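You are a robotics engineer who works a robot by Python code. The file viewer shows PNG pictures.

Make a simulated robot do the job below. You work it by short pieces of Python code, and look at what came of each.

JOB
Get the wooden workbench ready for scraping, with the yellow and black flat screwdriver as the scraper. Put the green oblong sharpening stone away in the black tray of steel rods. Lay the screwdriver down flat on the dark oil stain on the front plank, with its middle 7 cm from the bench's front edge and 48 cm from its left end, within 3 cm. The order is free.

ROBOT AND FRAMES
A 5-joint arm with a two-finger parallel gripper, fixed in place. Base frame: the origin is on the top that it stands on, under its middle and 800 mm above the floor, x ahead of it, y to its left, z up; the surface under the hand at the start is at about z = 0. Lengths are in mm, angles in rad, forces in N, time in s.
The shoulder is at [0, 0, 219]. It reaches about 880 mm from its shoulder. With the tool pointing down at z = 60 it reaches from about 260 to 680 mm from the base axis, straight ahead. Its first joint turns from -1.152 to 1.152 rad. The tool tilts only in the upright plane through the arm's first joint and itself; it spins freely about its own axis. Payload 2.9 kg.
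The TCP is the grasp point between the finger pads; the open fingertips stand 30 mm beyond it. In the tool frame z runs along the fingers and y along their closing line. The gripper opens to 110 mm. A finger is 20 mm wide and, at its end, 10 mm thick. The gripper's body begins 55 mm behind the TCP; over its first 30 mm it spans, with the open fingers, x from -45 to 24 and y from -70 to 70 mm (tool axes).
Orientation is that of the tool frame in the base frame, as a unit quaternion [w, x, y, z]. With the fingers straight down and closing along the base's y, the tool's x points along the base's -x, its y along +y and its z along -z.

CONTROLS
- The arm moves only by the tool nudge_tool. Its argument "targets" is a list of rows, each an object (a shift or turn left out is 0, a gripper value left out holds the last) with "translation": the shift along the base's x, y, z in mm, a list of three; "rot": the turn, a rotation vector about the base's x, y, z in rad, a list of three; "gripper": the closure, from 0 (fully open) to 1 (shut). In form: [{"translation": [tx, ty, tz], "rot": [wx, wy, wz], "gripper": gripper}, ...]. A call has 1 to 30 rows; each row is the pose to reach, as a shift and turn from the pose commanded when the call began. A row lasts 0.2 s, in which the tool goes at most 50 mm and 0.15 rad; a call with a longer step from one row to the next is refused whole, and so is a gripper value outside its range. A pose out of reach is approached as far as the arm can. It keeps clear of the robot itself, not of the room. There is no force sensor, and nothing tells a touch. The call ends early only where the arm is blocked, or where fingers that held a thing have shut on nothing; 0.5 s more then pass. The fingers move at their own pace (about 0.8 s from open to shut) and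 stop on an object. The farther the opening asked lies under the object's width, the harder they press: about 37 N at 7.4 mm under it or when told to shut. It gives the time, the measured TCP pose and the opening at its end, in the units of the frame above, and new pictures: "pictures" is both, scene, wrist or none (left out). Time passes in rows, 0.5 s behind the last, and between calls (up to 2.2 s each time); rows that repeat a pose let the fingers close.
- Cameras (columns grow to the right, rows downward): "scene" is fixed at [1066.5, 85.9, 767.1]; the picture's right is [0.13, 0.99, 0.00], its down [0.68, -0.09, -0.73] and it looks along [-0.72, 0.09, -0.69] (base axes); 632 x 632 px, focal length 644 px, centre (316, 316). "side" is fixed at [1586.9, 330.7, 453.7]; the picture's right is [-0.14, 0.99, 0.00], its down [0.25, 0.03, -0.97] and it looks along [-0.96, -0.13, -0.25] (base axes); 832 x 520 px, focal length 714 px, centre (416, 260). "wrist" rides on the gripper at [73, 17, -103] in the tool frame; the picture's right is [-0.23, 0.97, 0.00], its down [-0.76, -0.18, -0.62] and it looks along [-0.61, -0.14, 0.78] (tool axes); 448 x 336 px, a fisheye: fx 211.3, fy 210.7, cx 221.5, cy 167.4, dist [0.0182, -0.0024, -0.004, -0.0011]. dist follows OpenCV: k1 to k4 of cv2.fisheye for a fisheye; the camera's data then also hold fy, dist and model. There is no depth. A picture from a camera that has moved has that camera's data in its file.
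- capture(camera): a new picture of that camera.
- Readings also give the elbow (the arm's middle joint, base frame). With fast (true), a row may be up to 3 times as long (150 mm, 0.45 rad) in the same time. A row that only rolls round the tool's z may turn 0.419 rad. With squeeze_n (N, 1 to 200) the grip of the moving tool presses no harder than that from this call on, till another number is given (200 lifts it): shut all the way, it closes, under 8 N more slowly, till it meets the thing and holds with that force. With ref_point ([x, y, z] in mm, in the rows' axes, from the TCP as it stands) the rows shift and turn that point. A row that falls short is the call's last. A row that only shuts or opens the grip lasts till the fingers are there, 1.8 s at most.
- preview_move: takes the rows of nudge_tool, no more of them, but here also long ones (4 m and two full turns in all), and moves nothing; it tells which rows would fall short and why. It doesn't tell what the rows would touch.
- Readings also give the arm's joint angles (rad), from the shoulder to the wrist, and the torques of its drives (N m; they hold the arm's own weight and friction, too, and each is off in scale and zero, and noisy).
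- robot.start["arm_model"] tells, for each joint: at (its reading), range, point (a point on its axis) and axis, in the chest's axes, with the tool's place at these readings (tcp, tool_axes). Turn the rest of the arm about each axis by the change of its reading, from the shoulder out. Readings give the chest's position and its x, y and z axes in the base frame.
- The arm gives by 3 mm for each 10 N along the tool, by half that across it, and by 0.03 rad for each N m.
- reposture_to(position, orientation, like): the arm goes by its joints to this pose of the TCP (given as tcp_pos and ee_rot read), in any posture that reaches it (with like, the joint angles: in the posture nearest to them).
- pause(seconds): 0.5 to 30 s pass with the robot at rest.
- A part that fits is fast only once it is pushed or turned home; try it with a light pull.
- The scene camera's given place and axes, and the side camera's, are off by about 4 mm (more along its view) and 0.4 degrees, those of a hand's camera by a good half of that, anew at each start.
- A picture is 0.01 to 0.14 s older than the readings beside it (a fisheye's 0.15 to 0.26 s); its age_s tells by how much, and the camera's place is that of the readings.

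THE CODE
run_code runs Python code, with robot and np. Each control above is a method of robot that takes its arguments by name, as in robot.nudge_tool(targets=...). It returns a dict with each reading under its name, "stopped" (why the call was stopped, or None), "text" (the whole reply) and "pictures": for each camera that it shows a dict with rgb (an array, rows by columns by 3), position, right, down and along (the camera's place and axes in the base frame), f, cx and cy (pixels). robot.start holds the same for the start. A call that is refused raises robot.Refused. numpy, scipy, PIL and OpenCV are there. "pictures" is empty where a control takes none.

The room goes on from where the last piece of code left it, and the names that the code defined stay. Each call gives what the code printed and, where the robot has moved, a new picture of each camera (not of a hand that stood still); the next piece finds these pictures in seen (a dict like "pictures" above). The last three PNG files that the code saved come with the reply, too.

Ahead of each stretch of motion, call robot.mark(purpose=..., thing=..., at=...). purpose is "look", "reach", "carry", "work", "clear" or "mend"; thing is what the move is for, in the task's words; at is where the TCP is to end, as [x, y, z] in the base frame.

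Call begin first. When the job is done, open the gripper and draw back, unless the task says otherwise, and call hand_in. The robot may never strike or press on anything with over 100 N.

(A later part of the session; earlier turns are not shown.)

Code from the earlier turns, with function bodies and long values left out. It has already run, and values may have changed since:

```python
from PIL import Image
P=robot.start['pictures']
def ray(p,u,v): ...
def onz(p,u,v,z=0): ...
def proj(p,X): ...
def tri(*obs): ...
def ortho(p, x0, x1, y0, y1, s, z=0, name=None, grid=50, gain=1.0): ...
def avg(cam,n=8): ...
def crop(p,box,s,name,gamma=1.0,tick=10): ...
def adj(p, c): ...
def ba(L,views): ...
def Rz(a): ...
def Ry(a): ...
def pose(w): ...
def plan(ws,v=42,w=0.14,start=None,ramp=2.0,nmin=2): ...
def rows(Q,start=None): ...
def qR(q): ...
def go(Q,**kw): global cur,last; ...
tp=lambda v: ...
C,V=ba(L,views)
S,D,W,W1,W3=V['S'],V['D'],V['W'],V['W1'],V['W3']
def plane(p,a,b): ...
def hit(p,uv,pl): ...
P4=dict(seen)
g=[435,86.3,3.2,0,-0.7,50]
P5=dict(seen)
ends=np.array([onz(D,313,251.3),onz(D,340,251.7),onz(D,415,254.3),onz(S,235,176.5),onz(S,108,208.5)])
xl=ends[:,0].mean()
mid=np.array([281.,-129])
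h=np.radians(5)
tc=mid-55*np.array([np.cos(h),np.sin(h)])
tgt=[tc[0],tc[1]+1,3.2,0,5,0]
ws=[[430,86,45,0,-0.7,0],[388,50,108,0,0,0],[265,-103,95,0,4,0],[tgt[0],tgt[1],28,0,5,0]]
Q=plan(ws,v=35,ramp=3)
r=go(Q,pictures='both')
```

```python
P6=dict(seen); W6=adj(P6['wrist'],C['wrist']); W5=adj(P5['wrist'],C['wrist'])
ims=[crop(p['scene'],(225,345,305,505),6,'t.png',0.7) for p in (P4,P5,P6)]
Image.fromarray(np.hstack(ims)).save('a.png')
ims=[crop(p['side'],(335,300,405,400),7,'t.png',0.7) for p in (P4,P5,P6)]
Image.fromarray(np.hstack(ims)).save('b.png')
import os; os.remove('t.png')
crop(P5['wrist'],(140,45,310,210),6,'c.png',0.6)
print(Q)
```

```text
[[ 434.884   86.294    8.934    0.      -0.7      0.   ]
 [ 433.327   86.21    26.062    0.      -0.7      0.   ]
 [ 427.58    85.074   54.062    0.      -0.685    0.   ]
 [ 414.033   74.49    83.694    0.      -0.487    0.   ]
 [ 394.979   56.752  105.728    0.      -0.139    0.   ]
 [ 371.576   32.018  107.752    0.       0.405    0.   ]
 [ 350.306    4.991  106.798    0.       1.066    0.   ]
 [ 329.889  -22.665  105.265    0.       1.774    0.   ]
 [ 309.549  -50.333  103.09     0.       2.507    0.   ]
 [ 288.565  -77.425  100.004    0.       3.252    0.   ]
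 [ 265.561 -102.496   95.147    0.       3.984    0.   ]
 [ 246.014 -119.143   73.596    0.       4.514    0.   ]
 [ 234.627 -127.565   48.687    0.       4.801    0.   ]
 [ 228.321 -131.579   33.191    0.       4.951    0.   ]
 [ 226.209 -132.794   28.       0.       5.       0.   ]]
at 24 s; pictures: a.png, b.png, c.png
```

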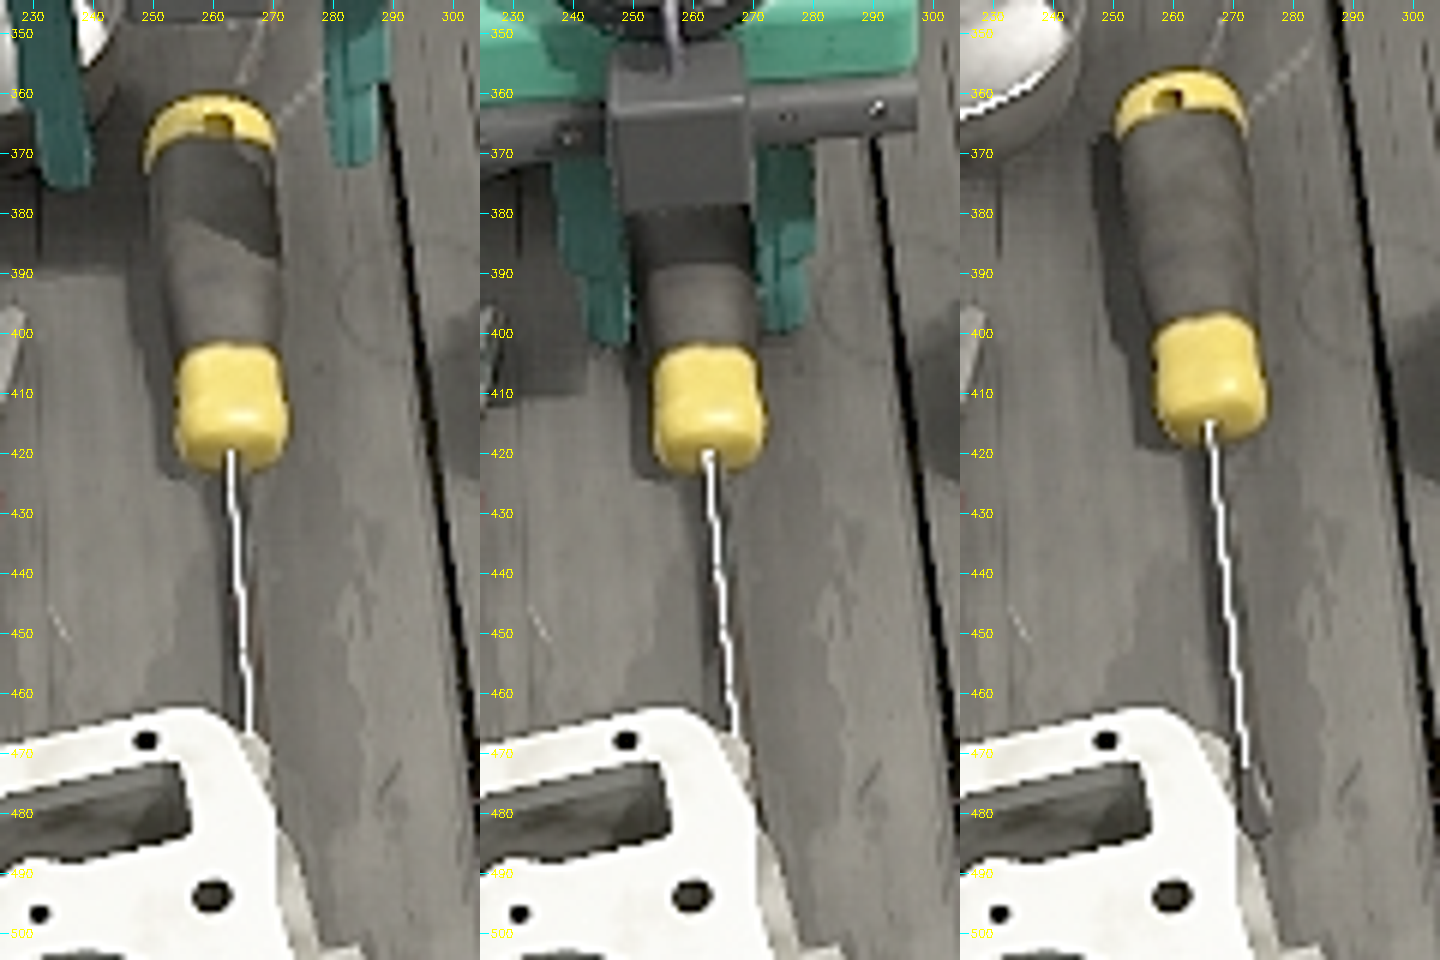

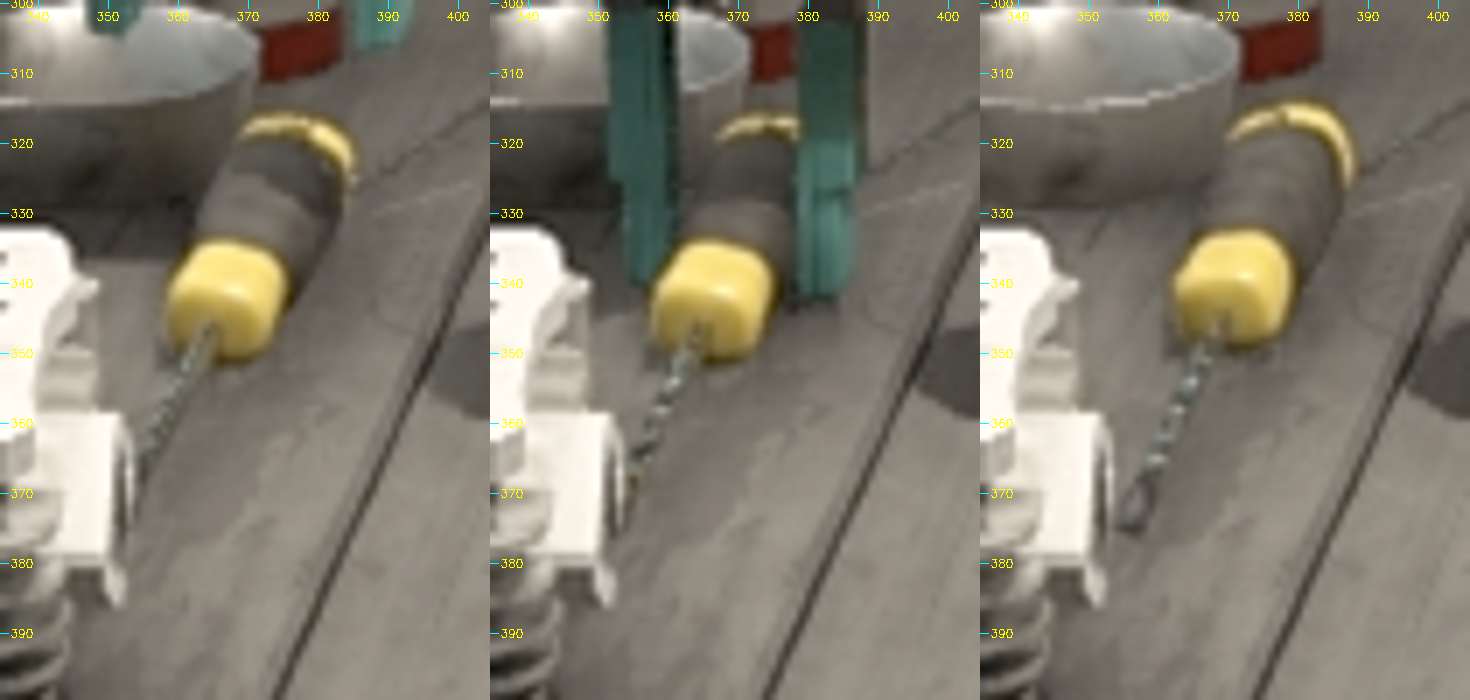

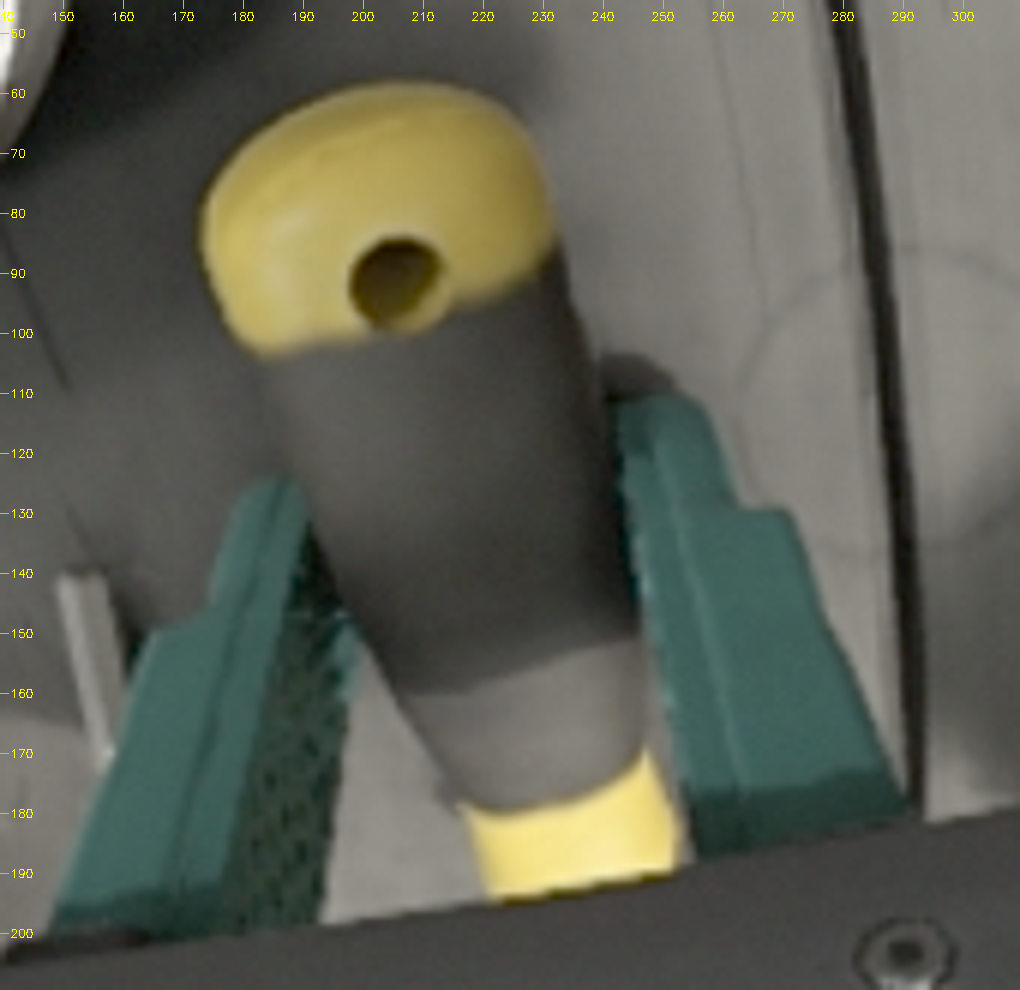

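```python
cur=np.array([328.5,-24.1,106.7,0,1.95,0])
root=tri((S,266,414.7),(D,368.7,344.3)); tip=tri((S,274,483.5),(D,356,375)); print(root,tip,onz(W6,321,111,16),onz(W6,321,122,17))
d=tip[0]-root[0]; hd=np.degrees(np.arctan2(d[1],d[0])); print(hd)
assert abs(hd)<8
u=np.array([np.cos(np.radians(hd)),np.sin(np.radians(hd))])
gp=root[0][:2]-28*u; print(gp)
hov=[gp[0],gp[1],55,0,hd,54]
robot.mark(purpose='mend',thing='yellow and black flat screwdriver',at=[float(gp[0]),float(gp[1]),32.5])
r=go(plan([[gp[0]-15,gp[1]-14,95,0,hd,54],hov],v=40))
P7=r
```

```text
(array([477. ,  91.5,  11. ]), [0.1, 0.1]) (array([588.1,  94.4,   3.4]), [0.0, 0.0]) [371.212  90.085  16.   ] [385.878  90.345  17.   ]
1.4952298741484413
[449.01   90.769]
time_s: 25.9
tcp_pos: [447.3, 88.1, 84.1]
ee_rot: [-0.001, -0.012, 1.0, 0.0]
opening: 53.7
joint angles: [-0.197, 0.515, 0.0, 1.827, 0.0, 0.801, 0.175]
joint torques: [-0.52, -10.48, -1.04, -3.8, 0.1, -0.26, -0.04]
elbow: [190.4, 37.7, 498.9]
joints allow a turn about the tool's z of: [2.793, -3.142]
chest position: [-0.2, 0.0, 218.7]
chest axes: [[1.0, 0.0, 0.0], [0.0, 1.0, 0.0], [0.0, 0.0, 1.0]]
stopped None err [-1.71  -2.669 -0.9  ] [-0.     0.002 -0.002]
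at 26 s; pictures: scene, wrist, side
```

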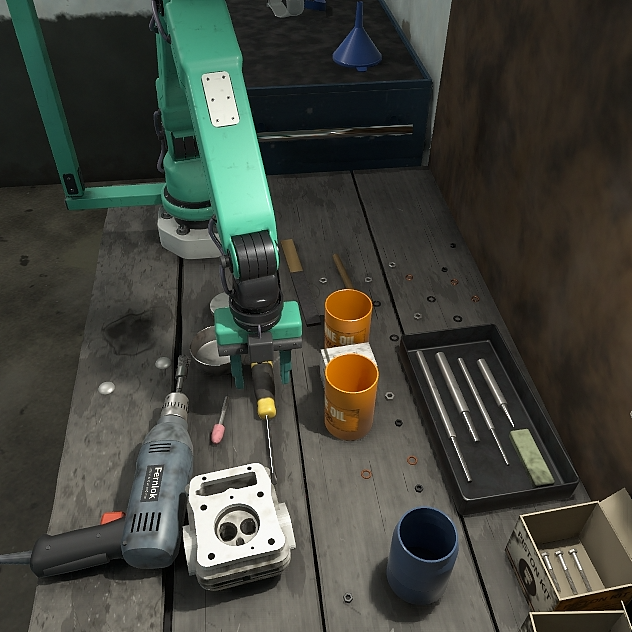

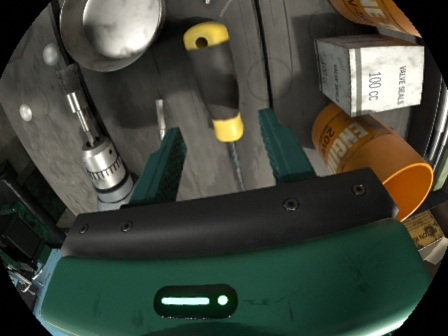

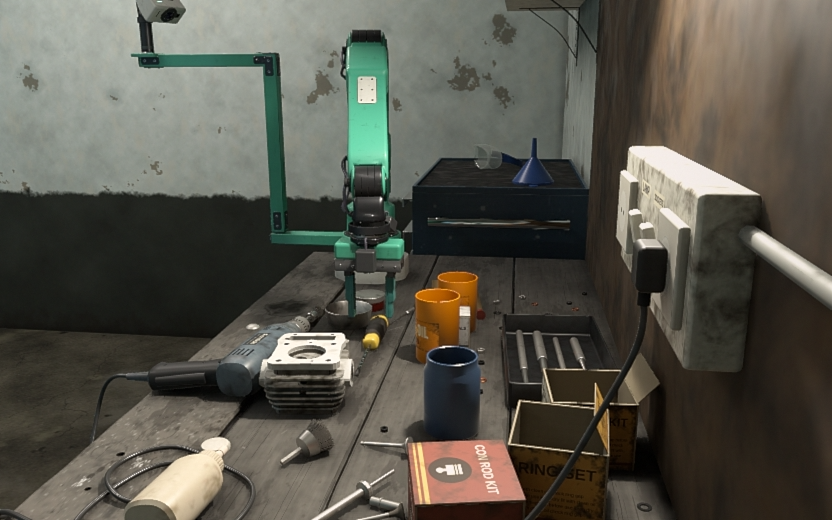

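```python
P7=dict(seen); W7=adj(P7['wrist'],C['wrist'])
ortho(W7,360,580,30,150,5,13,'a.png',grid=10,gain=1.8)
crop(P7['wrist'],(140,15,310,200),6,'b.png',0.6);
```

```text
at 26 s; pictures: a.png, b.png
```

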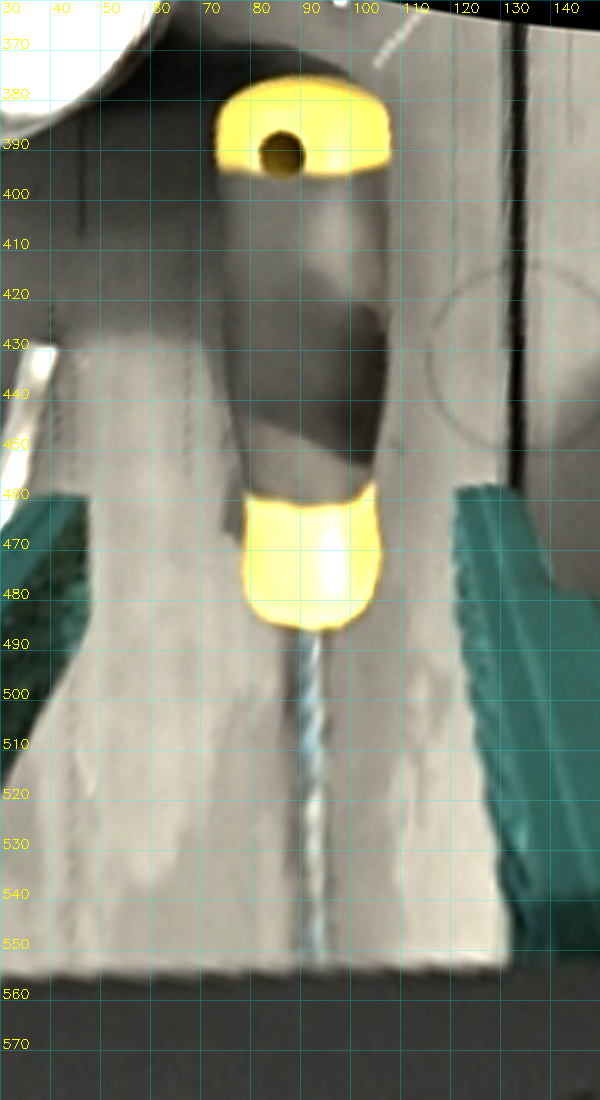

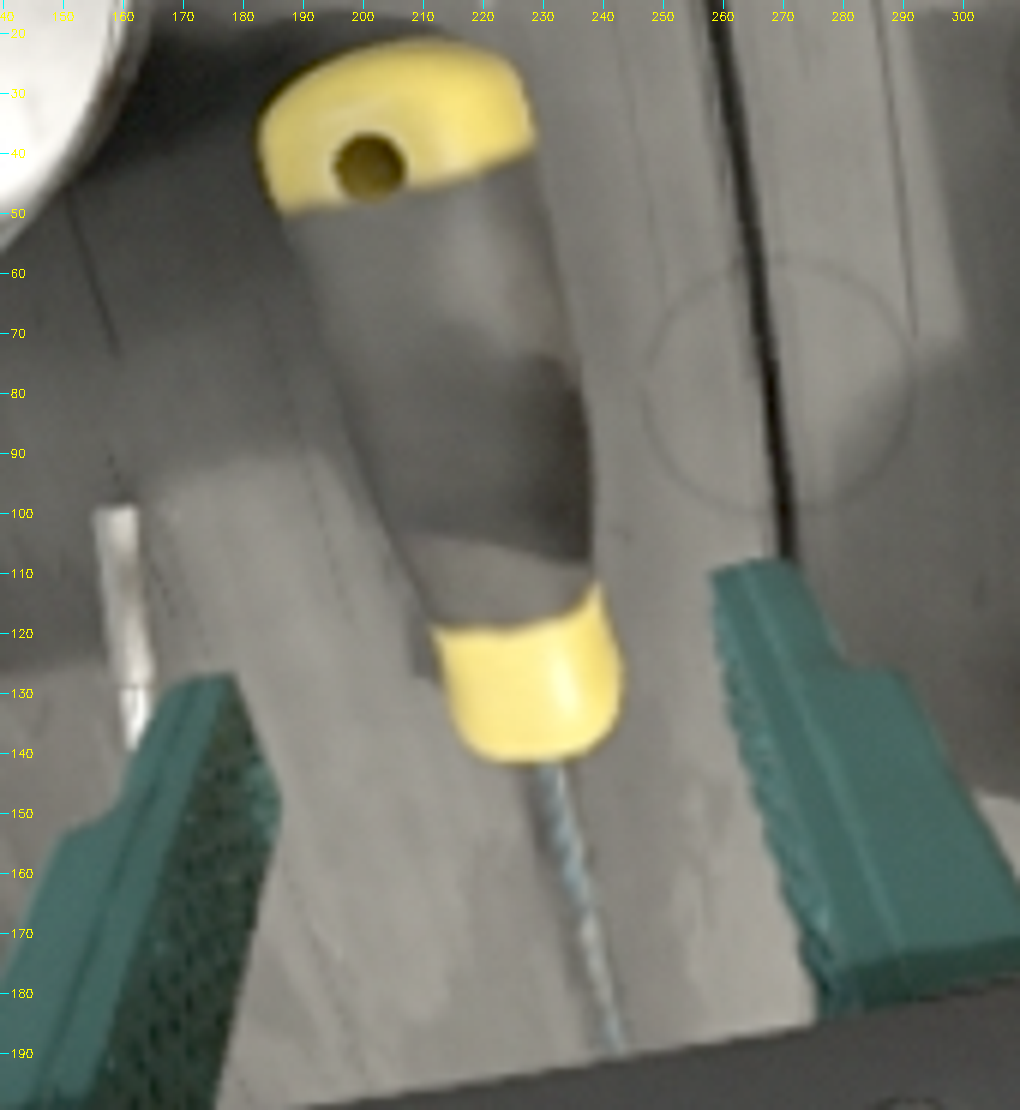

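```python
g=[460.8,93.8,3.2,0,1.5,46]
robot.mark(purpose='mend',thing='yellow and black flat screwdriver',at=pose(g)[0].round(1).tolist())
r=go(np.vstack([plan([g],v=16),g,g[:5]+[0]]),pictures='both'); grip3=r
if r['stopped'] is None and 22<r['opening']<34:
    up=[457,93.8,33,0,1.5,0]
    robot.mark(purpose='carry',thing='yellow and black flat screwdriver',at=[258,-131,33])
    r=go(plan([up],v=8))
```

```text
time_s: 28.4
tcp_pos: [459.8, 93.8, 31.9]
ee_rot: [0.002, -0.012, 1.0, 0.0]
opening: 26.1
joint angles: [-0.201, 0.642, 0.0, 1.794, 0.0, 0.7, 0.178]
joint torques: [-0.35, -11.48, -0.96, -3.81, 0.09, -0.09, -0.04]
elbow: [223.0, 43.7, 474.9]
joints allow a turn about the tool's z of: [2.793, -3.142]
chest position: [-0.2, 0.0, 218.7]
chest axes: [[1.0, 0.0, 0.0], [0.0, 1.0, 0.0], [0.0, 0.0, 1.0]]
stopped None err [-1.   0.  -1.3] [ 0.    -0.004 -0.002]
time_s: 30.0
tcp_pos: [455.8, 94.6, 62.6]
ee_rot: [0.002, -0.012, 1.0, 0.0]
opening: 26.1
joint angles: [-0.204, 0.572, 0.0, 1.806, 0.0, 0.759, 0.182]
joint torques: [-0.41, -11.91, -1.03, -4.49, 0.1, -0.1, -0.06]
elbow: [204.2, 42.5, 489.0]
joints allow a turn about the tool's z of: [2.793, -3.142]
chest position: [-0.2, 0.0, 218.7]
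chest axes: [[1.0, 0.0, 0.0], [0.0, 1.0, 0.0], [0.0, 0.0, 1.0]]
stopped None err [-1.2  0.8 -0.4] [ 0.    -0.004 -0.002]
at 30 s; pictures: scene, wrist, side
```

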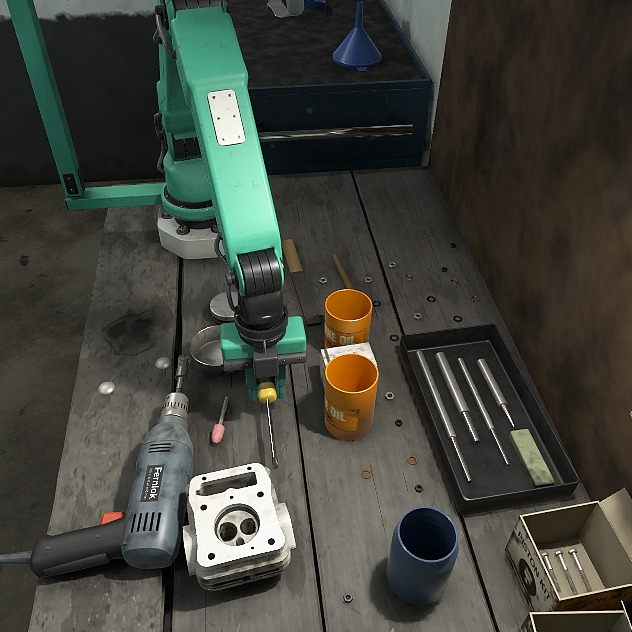

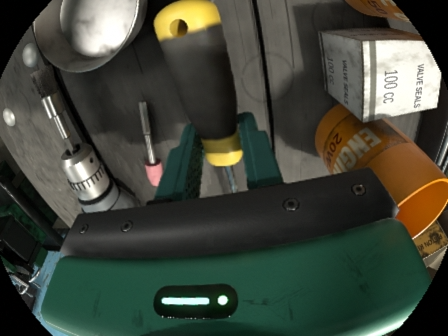

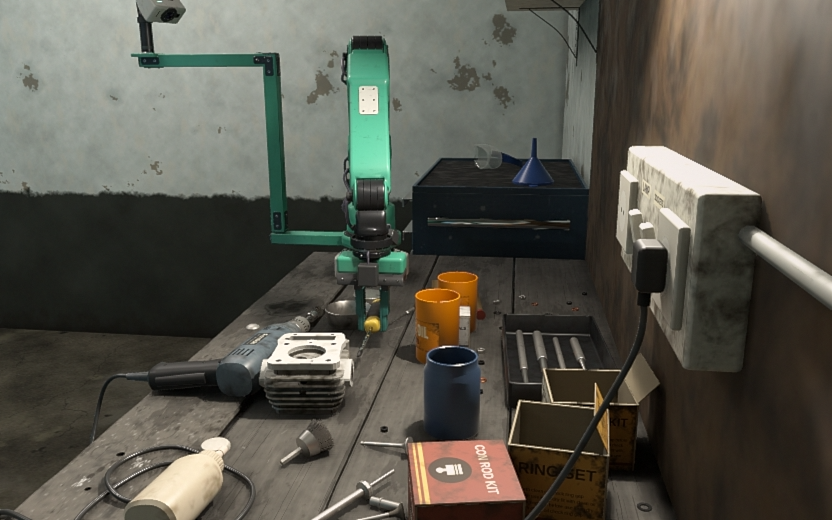

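```python
P8=dict(seen)
ims=[crop(p,(130,0,300,210),4,'a.png',0.6) for p in (grip3['pictures']['wrist'],P8['wrist'])]
Image.fromarray(np.hstack(ims)).save('a.png')
ims=[crop(P8['scene'],(235,360,305,480),7,'b.png',0.7),crop(P8['side'],(335,280,405,400),7,'b.png',0.7)]
Image.fromarray(np.hstack(ims)).save('b.png')
```

```text
at 30 s; pictures: a.png, b.png
```

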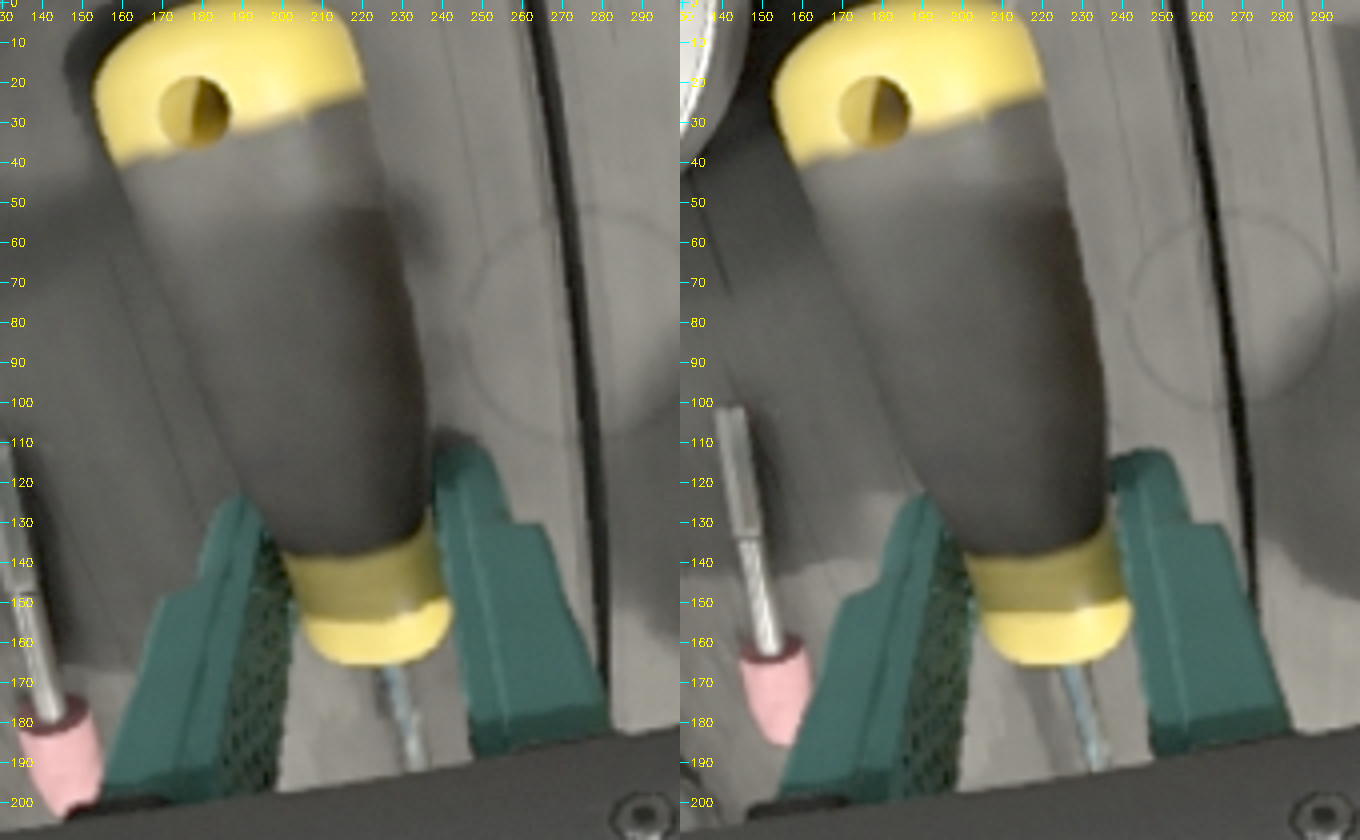

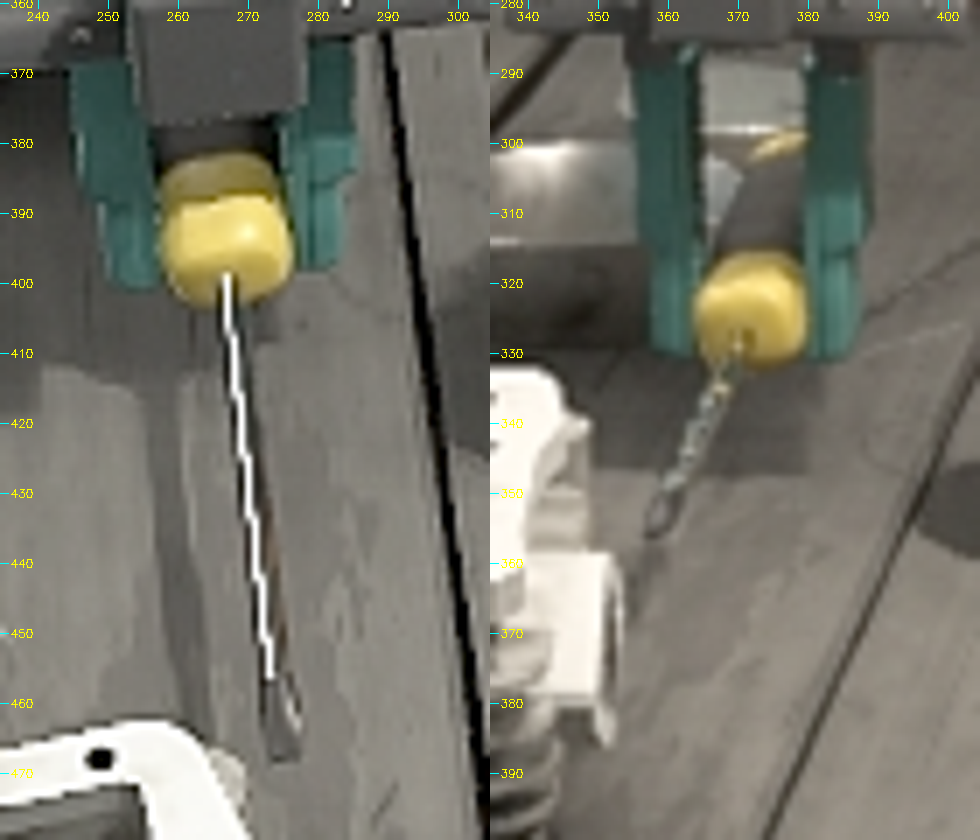

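```python
mid=np.array([284.,-128.5]); h=np.radians(5); tc=mid-22*np.array([np.cos(h),np.sin(h)])
tgt=[tc[0]+0.5,tc[1]+1.5,3.4,0,5,0]
ws=[[430,72,82,0,1.8,0],[365,-8,92,0,3,0],[288,-108,75,0,4.5,0],[tgt[0],tgt[1],22,0,5,0]]
Q=plan(ws,v=26,ramp=3); print(len(Q))
robot.mark(purpose='carry',thing='yellow and black flat screwdriver',at=pose(tgt)[0].round(1).tolist())
r=go(Q)
```

```text
17
time_s: 33.9
tcp_pos: [261.6, -130.1, 51.2]
ee_rot: [0.001, -0.042, 0.999, -0.001]
opening: 26.1
joint angles: [0.459, 0.246, 0.0, 2.424, 0.0, 0.468, -0.543]
joint torques: [-0.07, -6.55, -1.05, -2.6, 0.11, -0.27, -0.11]
elbow: [99.3, -48.7, 542.2]
joints allow a turn about the tool's z of: [3.491, -2.443]
chest position: [-0.2, 0.0, 218.7]
chest axes: [[1.0, 0.0, 0.0], [0.0, 1.0, 0.0], [0.0, 0.0, 1.0]]
stopped None err [-0.984 -1.183 -0.8  ] [-0.002 -0.002 -0.003]
at 34 s; pictures: scene, wrist, side
```

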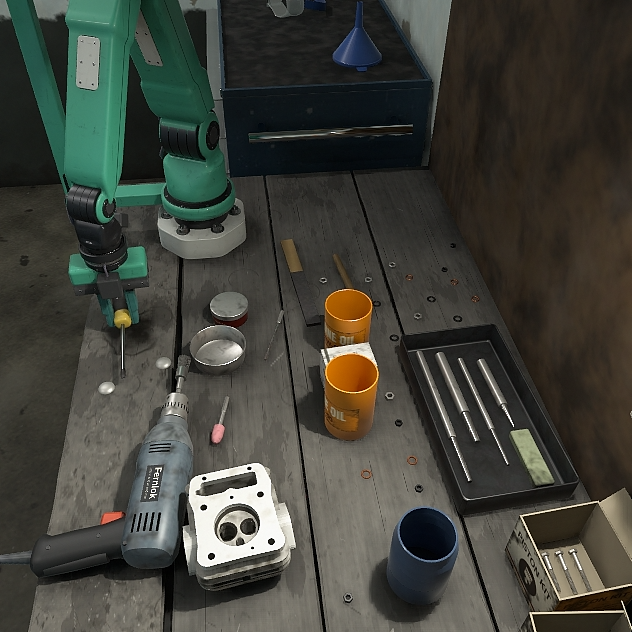

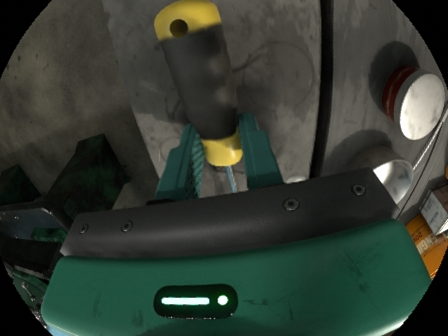

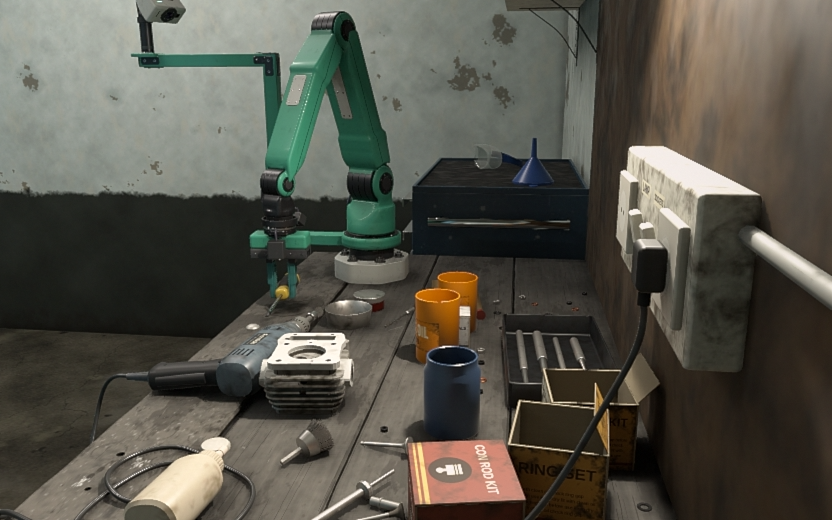

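```python
tgt[2]=2.8
robot.mark(purpose='carry',thing='yellow and black flat screwdriver',at=pose(tgt)[0].round(1).tolist())
r=go(plan([tgt],v=7))
robot.mark(purpose='clear',thing='yellow and black flat screwdriver',at=[330,-30,230])
r=go(np.array([tgt[:5]+[44]]))
```

```text
time_s: 35.2
tcp_pos: [262.7, -129.7, 32.3]
ee_rot: [0.001, -0.041, 0.999, -0.001]
opening: 26.1
joint angles: [0.459, 0.309, 0.0, 2.428, 0.0, 0.403, -0.543]
joint torques: [-0.42, -7.52, -0.96, -2.02, 0.1, -0.14, -0.05]
elbow: [117.3, -56.4, 533.7]
joints allow a turn about the tool's z of: [3.491, -2.443]
chest position: [-0.2, 0.0, 218.7]
chest axes: [[1.0, 0.0, 0.0], [0.0, 1.0, 0.0], [0.0, 0.0, 1.0]]
stopped None err [ 0.116 -0.783 -0.5  ] [-0.002 -0.002 -0.005]
time_s: 36.2
tcp_pos: [262.4, -129.7, 31.0]
ee_rot: [0.001, -0.041, 0.999, -0.001]
opening: 43.8
joint angles: [0.459, 0.312, 0.0, 2.428, 0.0, 0.4, -0.543]
joint torques: [-0.49, -7.11, -1.06, -2.4, 0.08, -0.16, -0.06]
elbow: [117.3, -56.8, 534.0]
joints allow a turn about the tool's z of: [3.491, -2.443]
chest position: [-0.2, 0.0, 218.7]
chest axes: [[1.0, 0.0, 0.0], [0.0, 1.0, 0.0], [0.0, 0.0, 1.0]]
stopped None err [-0.184 -0.783 -1.8  ] [-0.002 -0.002 -0.005]
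at 36 s; pictures: scene, wrist, side
```

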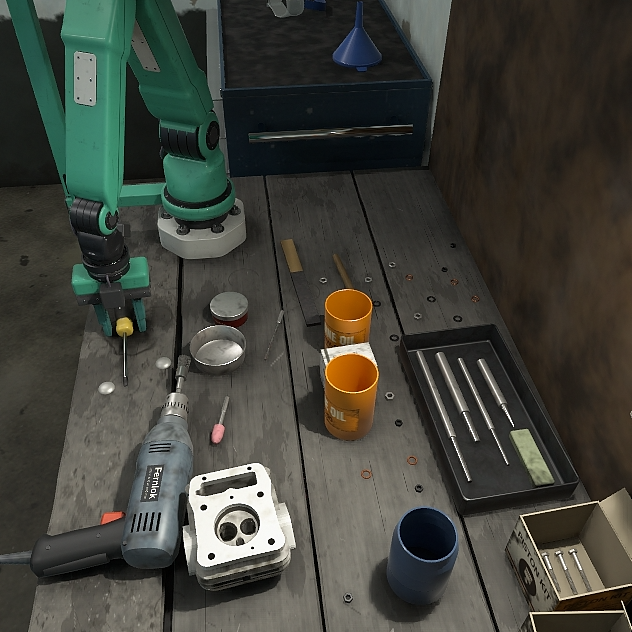

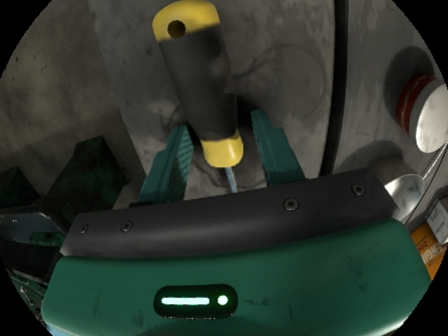

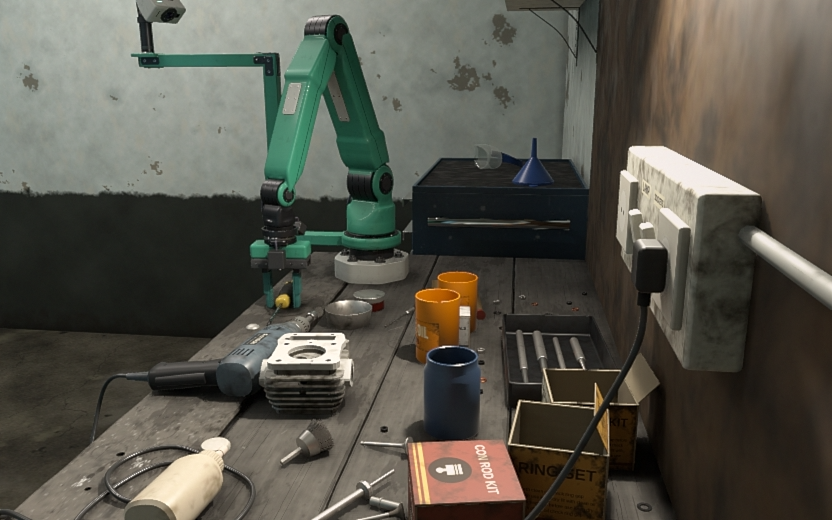

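```python
robot.mark(purpose='clear',thing='yellow and black flat screwdriver',at=[295,-75,230])
r=go(plan([[tgt[0]+1,tgt[1],60,0,5,70],[295,-75,200,0,5,110]],v=36))
```

```text
time_s: 38.3
tcp_pos: [292.5, -74.0, 228.8]
ee_rot: [0.004, -0.041, 0.999, -0.001]
opening: 109.6
joint angles: [0.25, -0.131, 0.0, 2.175, 0.0, 1.091, -0.332]
joint torques: [-0.94, -5.14, -1.0, -5.19, 0.08, -0.08, 0.0]
elbow: [-15.0, 1.6, 560.6]
joints allow a turn about the tool's z of: [3.316, -2.618]
chest position: [-0.2, 0.0, 218.7]
chest axes: [[1.0, 0.0, 0.0], [0.0, 1.0, 0.0], [0.0, 0.0, 1.0]]
stopped None err [-2.5  1.  -1.2] [-0.002 -0.008 -0.005]
at 38 s; pictures: scene, wrist, side
```

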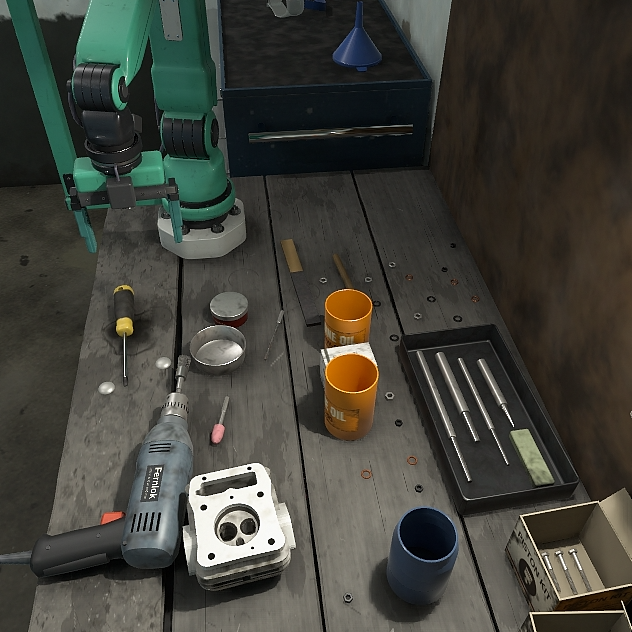

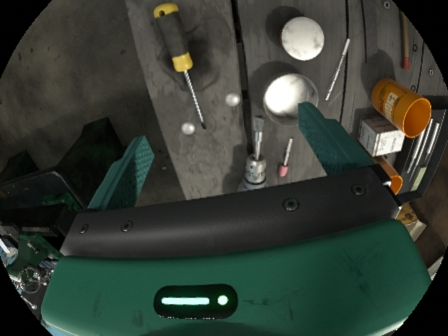

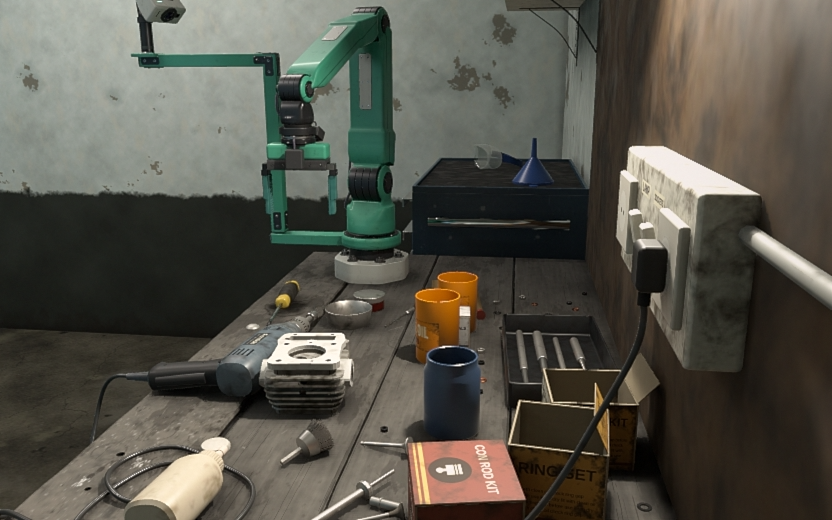

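```python
P9=dict(seen); S9=adj(P9['scene'],C['scene']); W9=adj(P9['wrist'],C['wrist'])
a=ortho(S9,140,430,-230,-40,3,12,grid=20,gain=1.4); b=ortho(W9,140,430,-230,-40,3,12,grid=20,gain=1.4)
Image.fromarray(np.hstack([a,b])).save('a.png')
df=np.abs(P9['scene']['rgb'].astype(float)-P['scene']['rgb']).max(-1)
Image.fromarray(np.clip(df*4,0,255).astype(np.uint8)).resize((948,948)).save('b.png')
crop(P9['scene'],(390,310,600,530),4,'c.png',0.7);
```

```text
at 38 s; pictures: a.png, b.png, c.png
```

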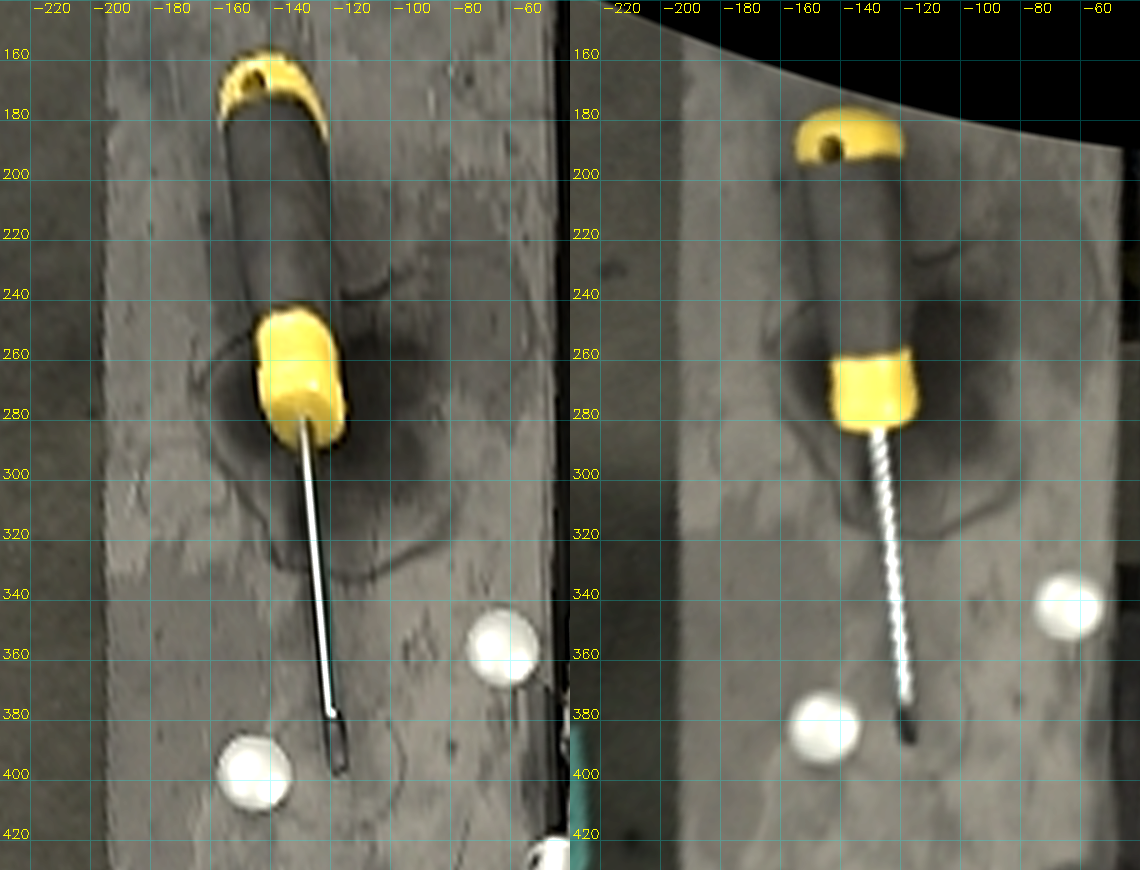

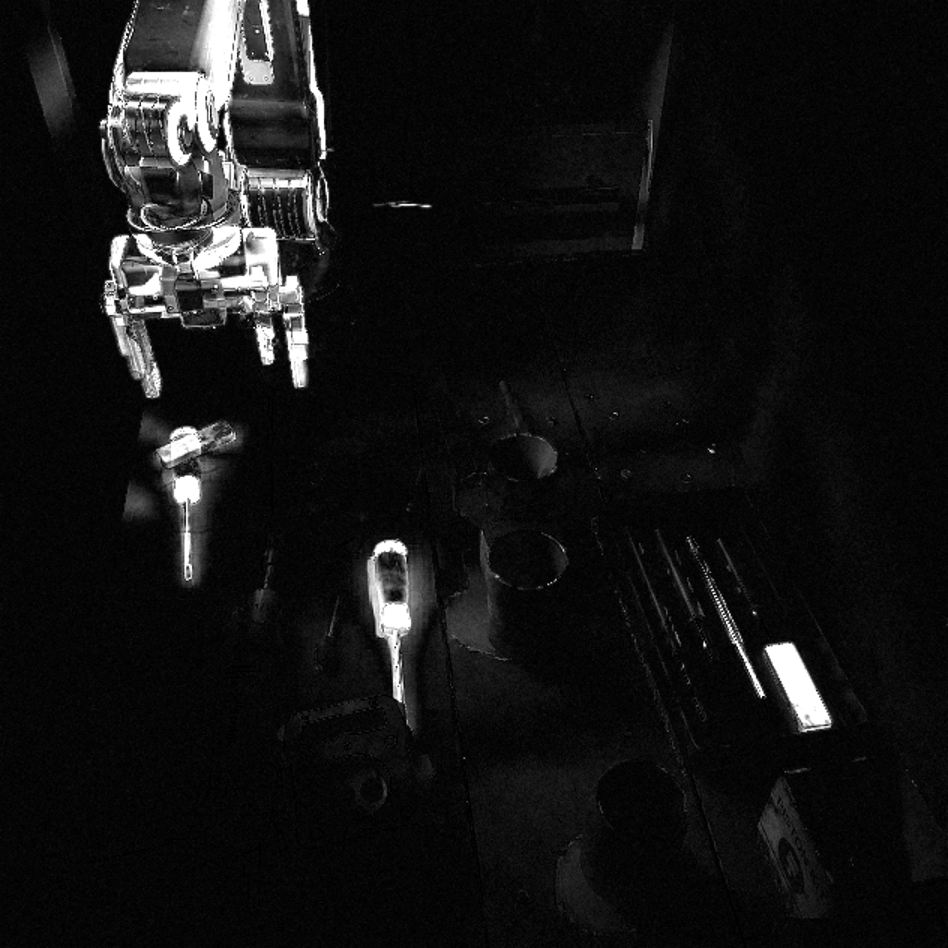

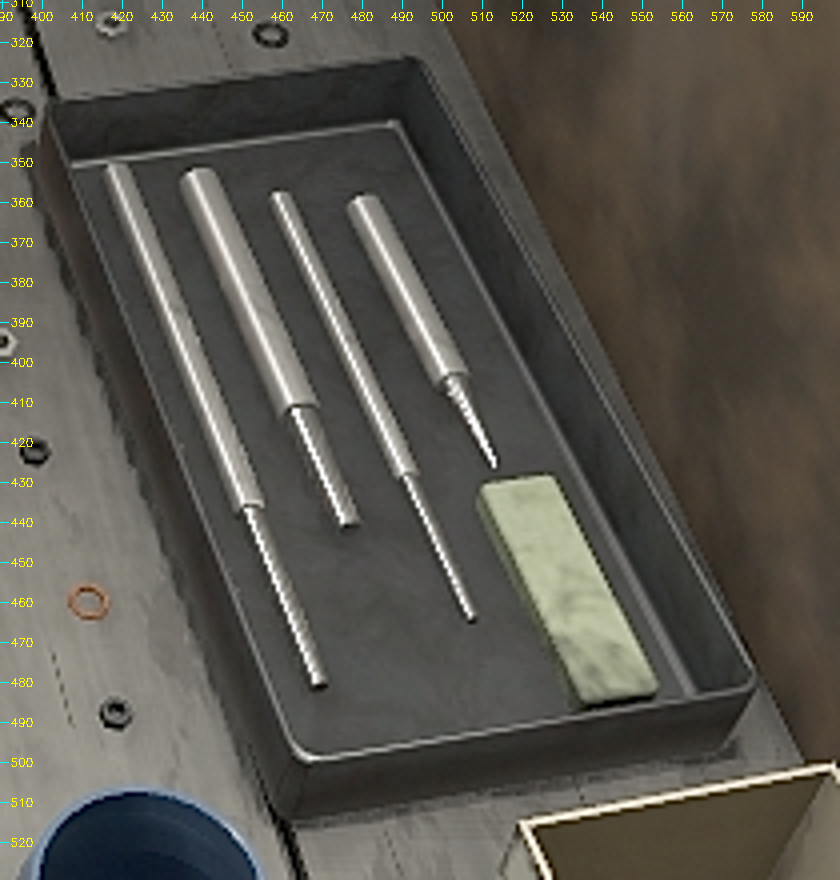

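Request:
hand_in()

```text
Handed in.
```

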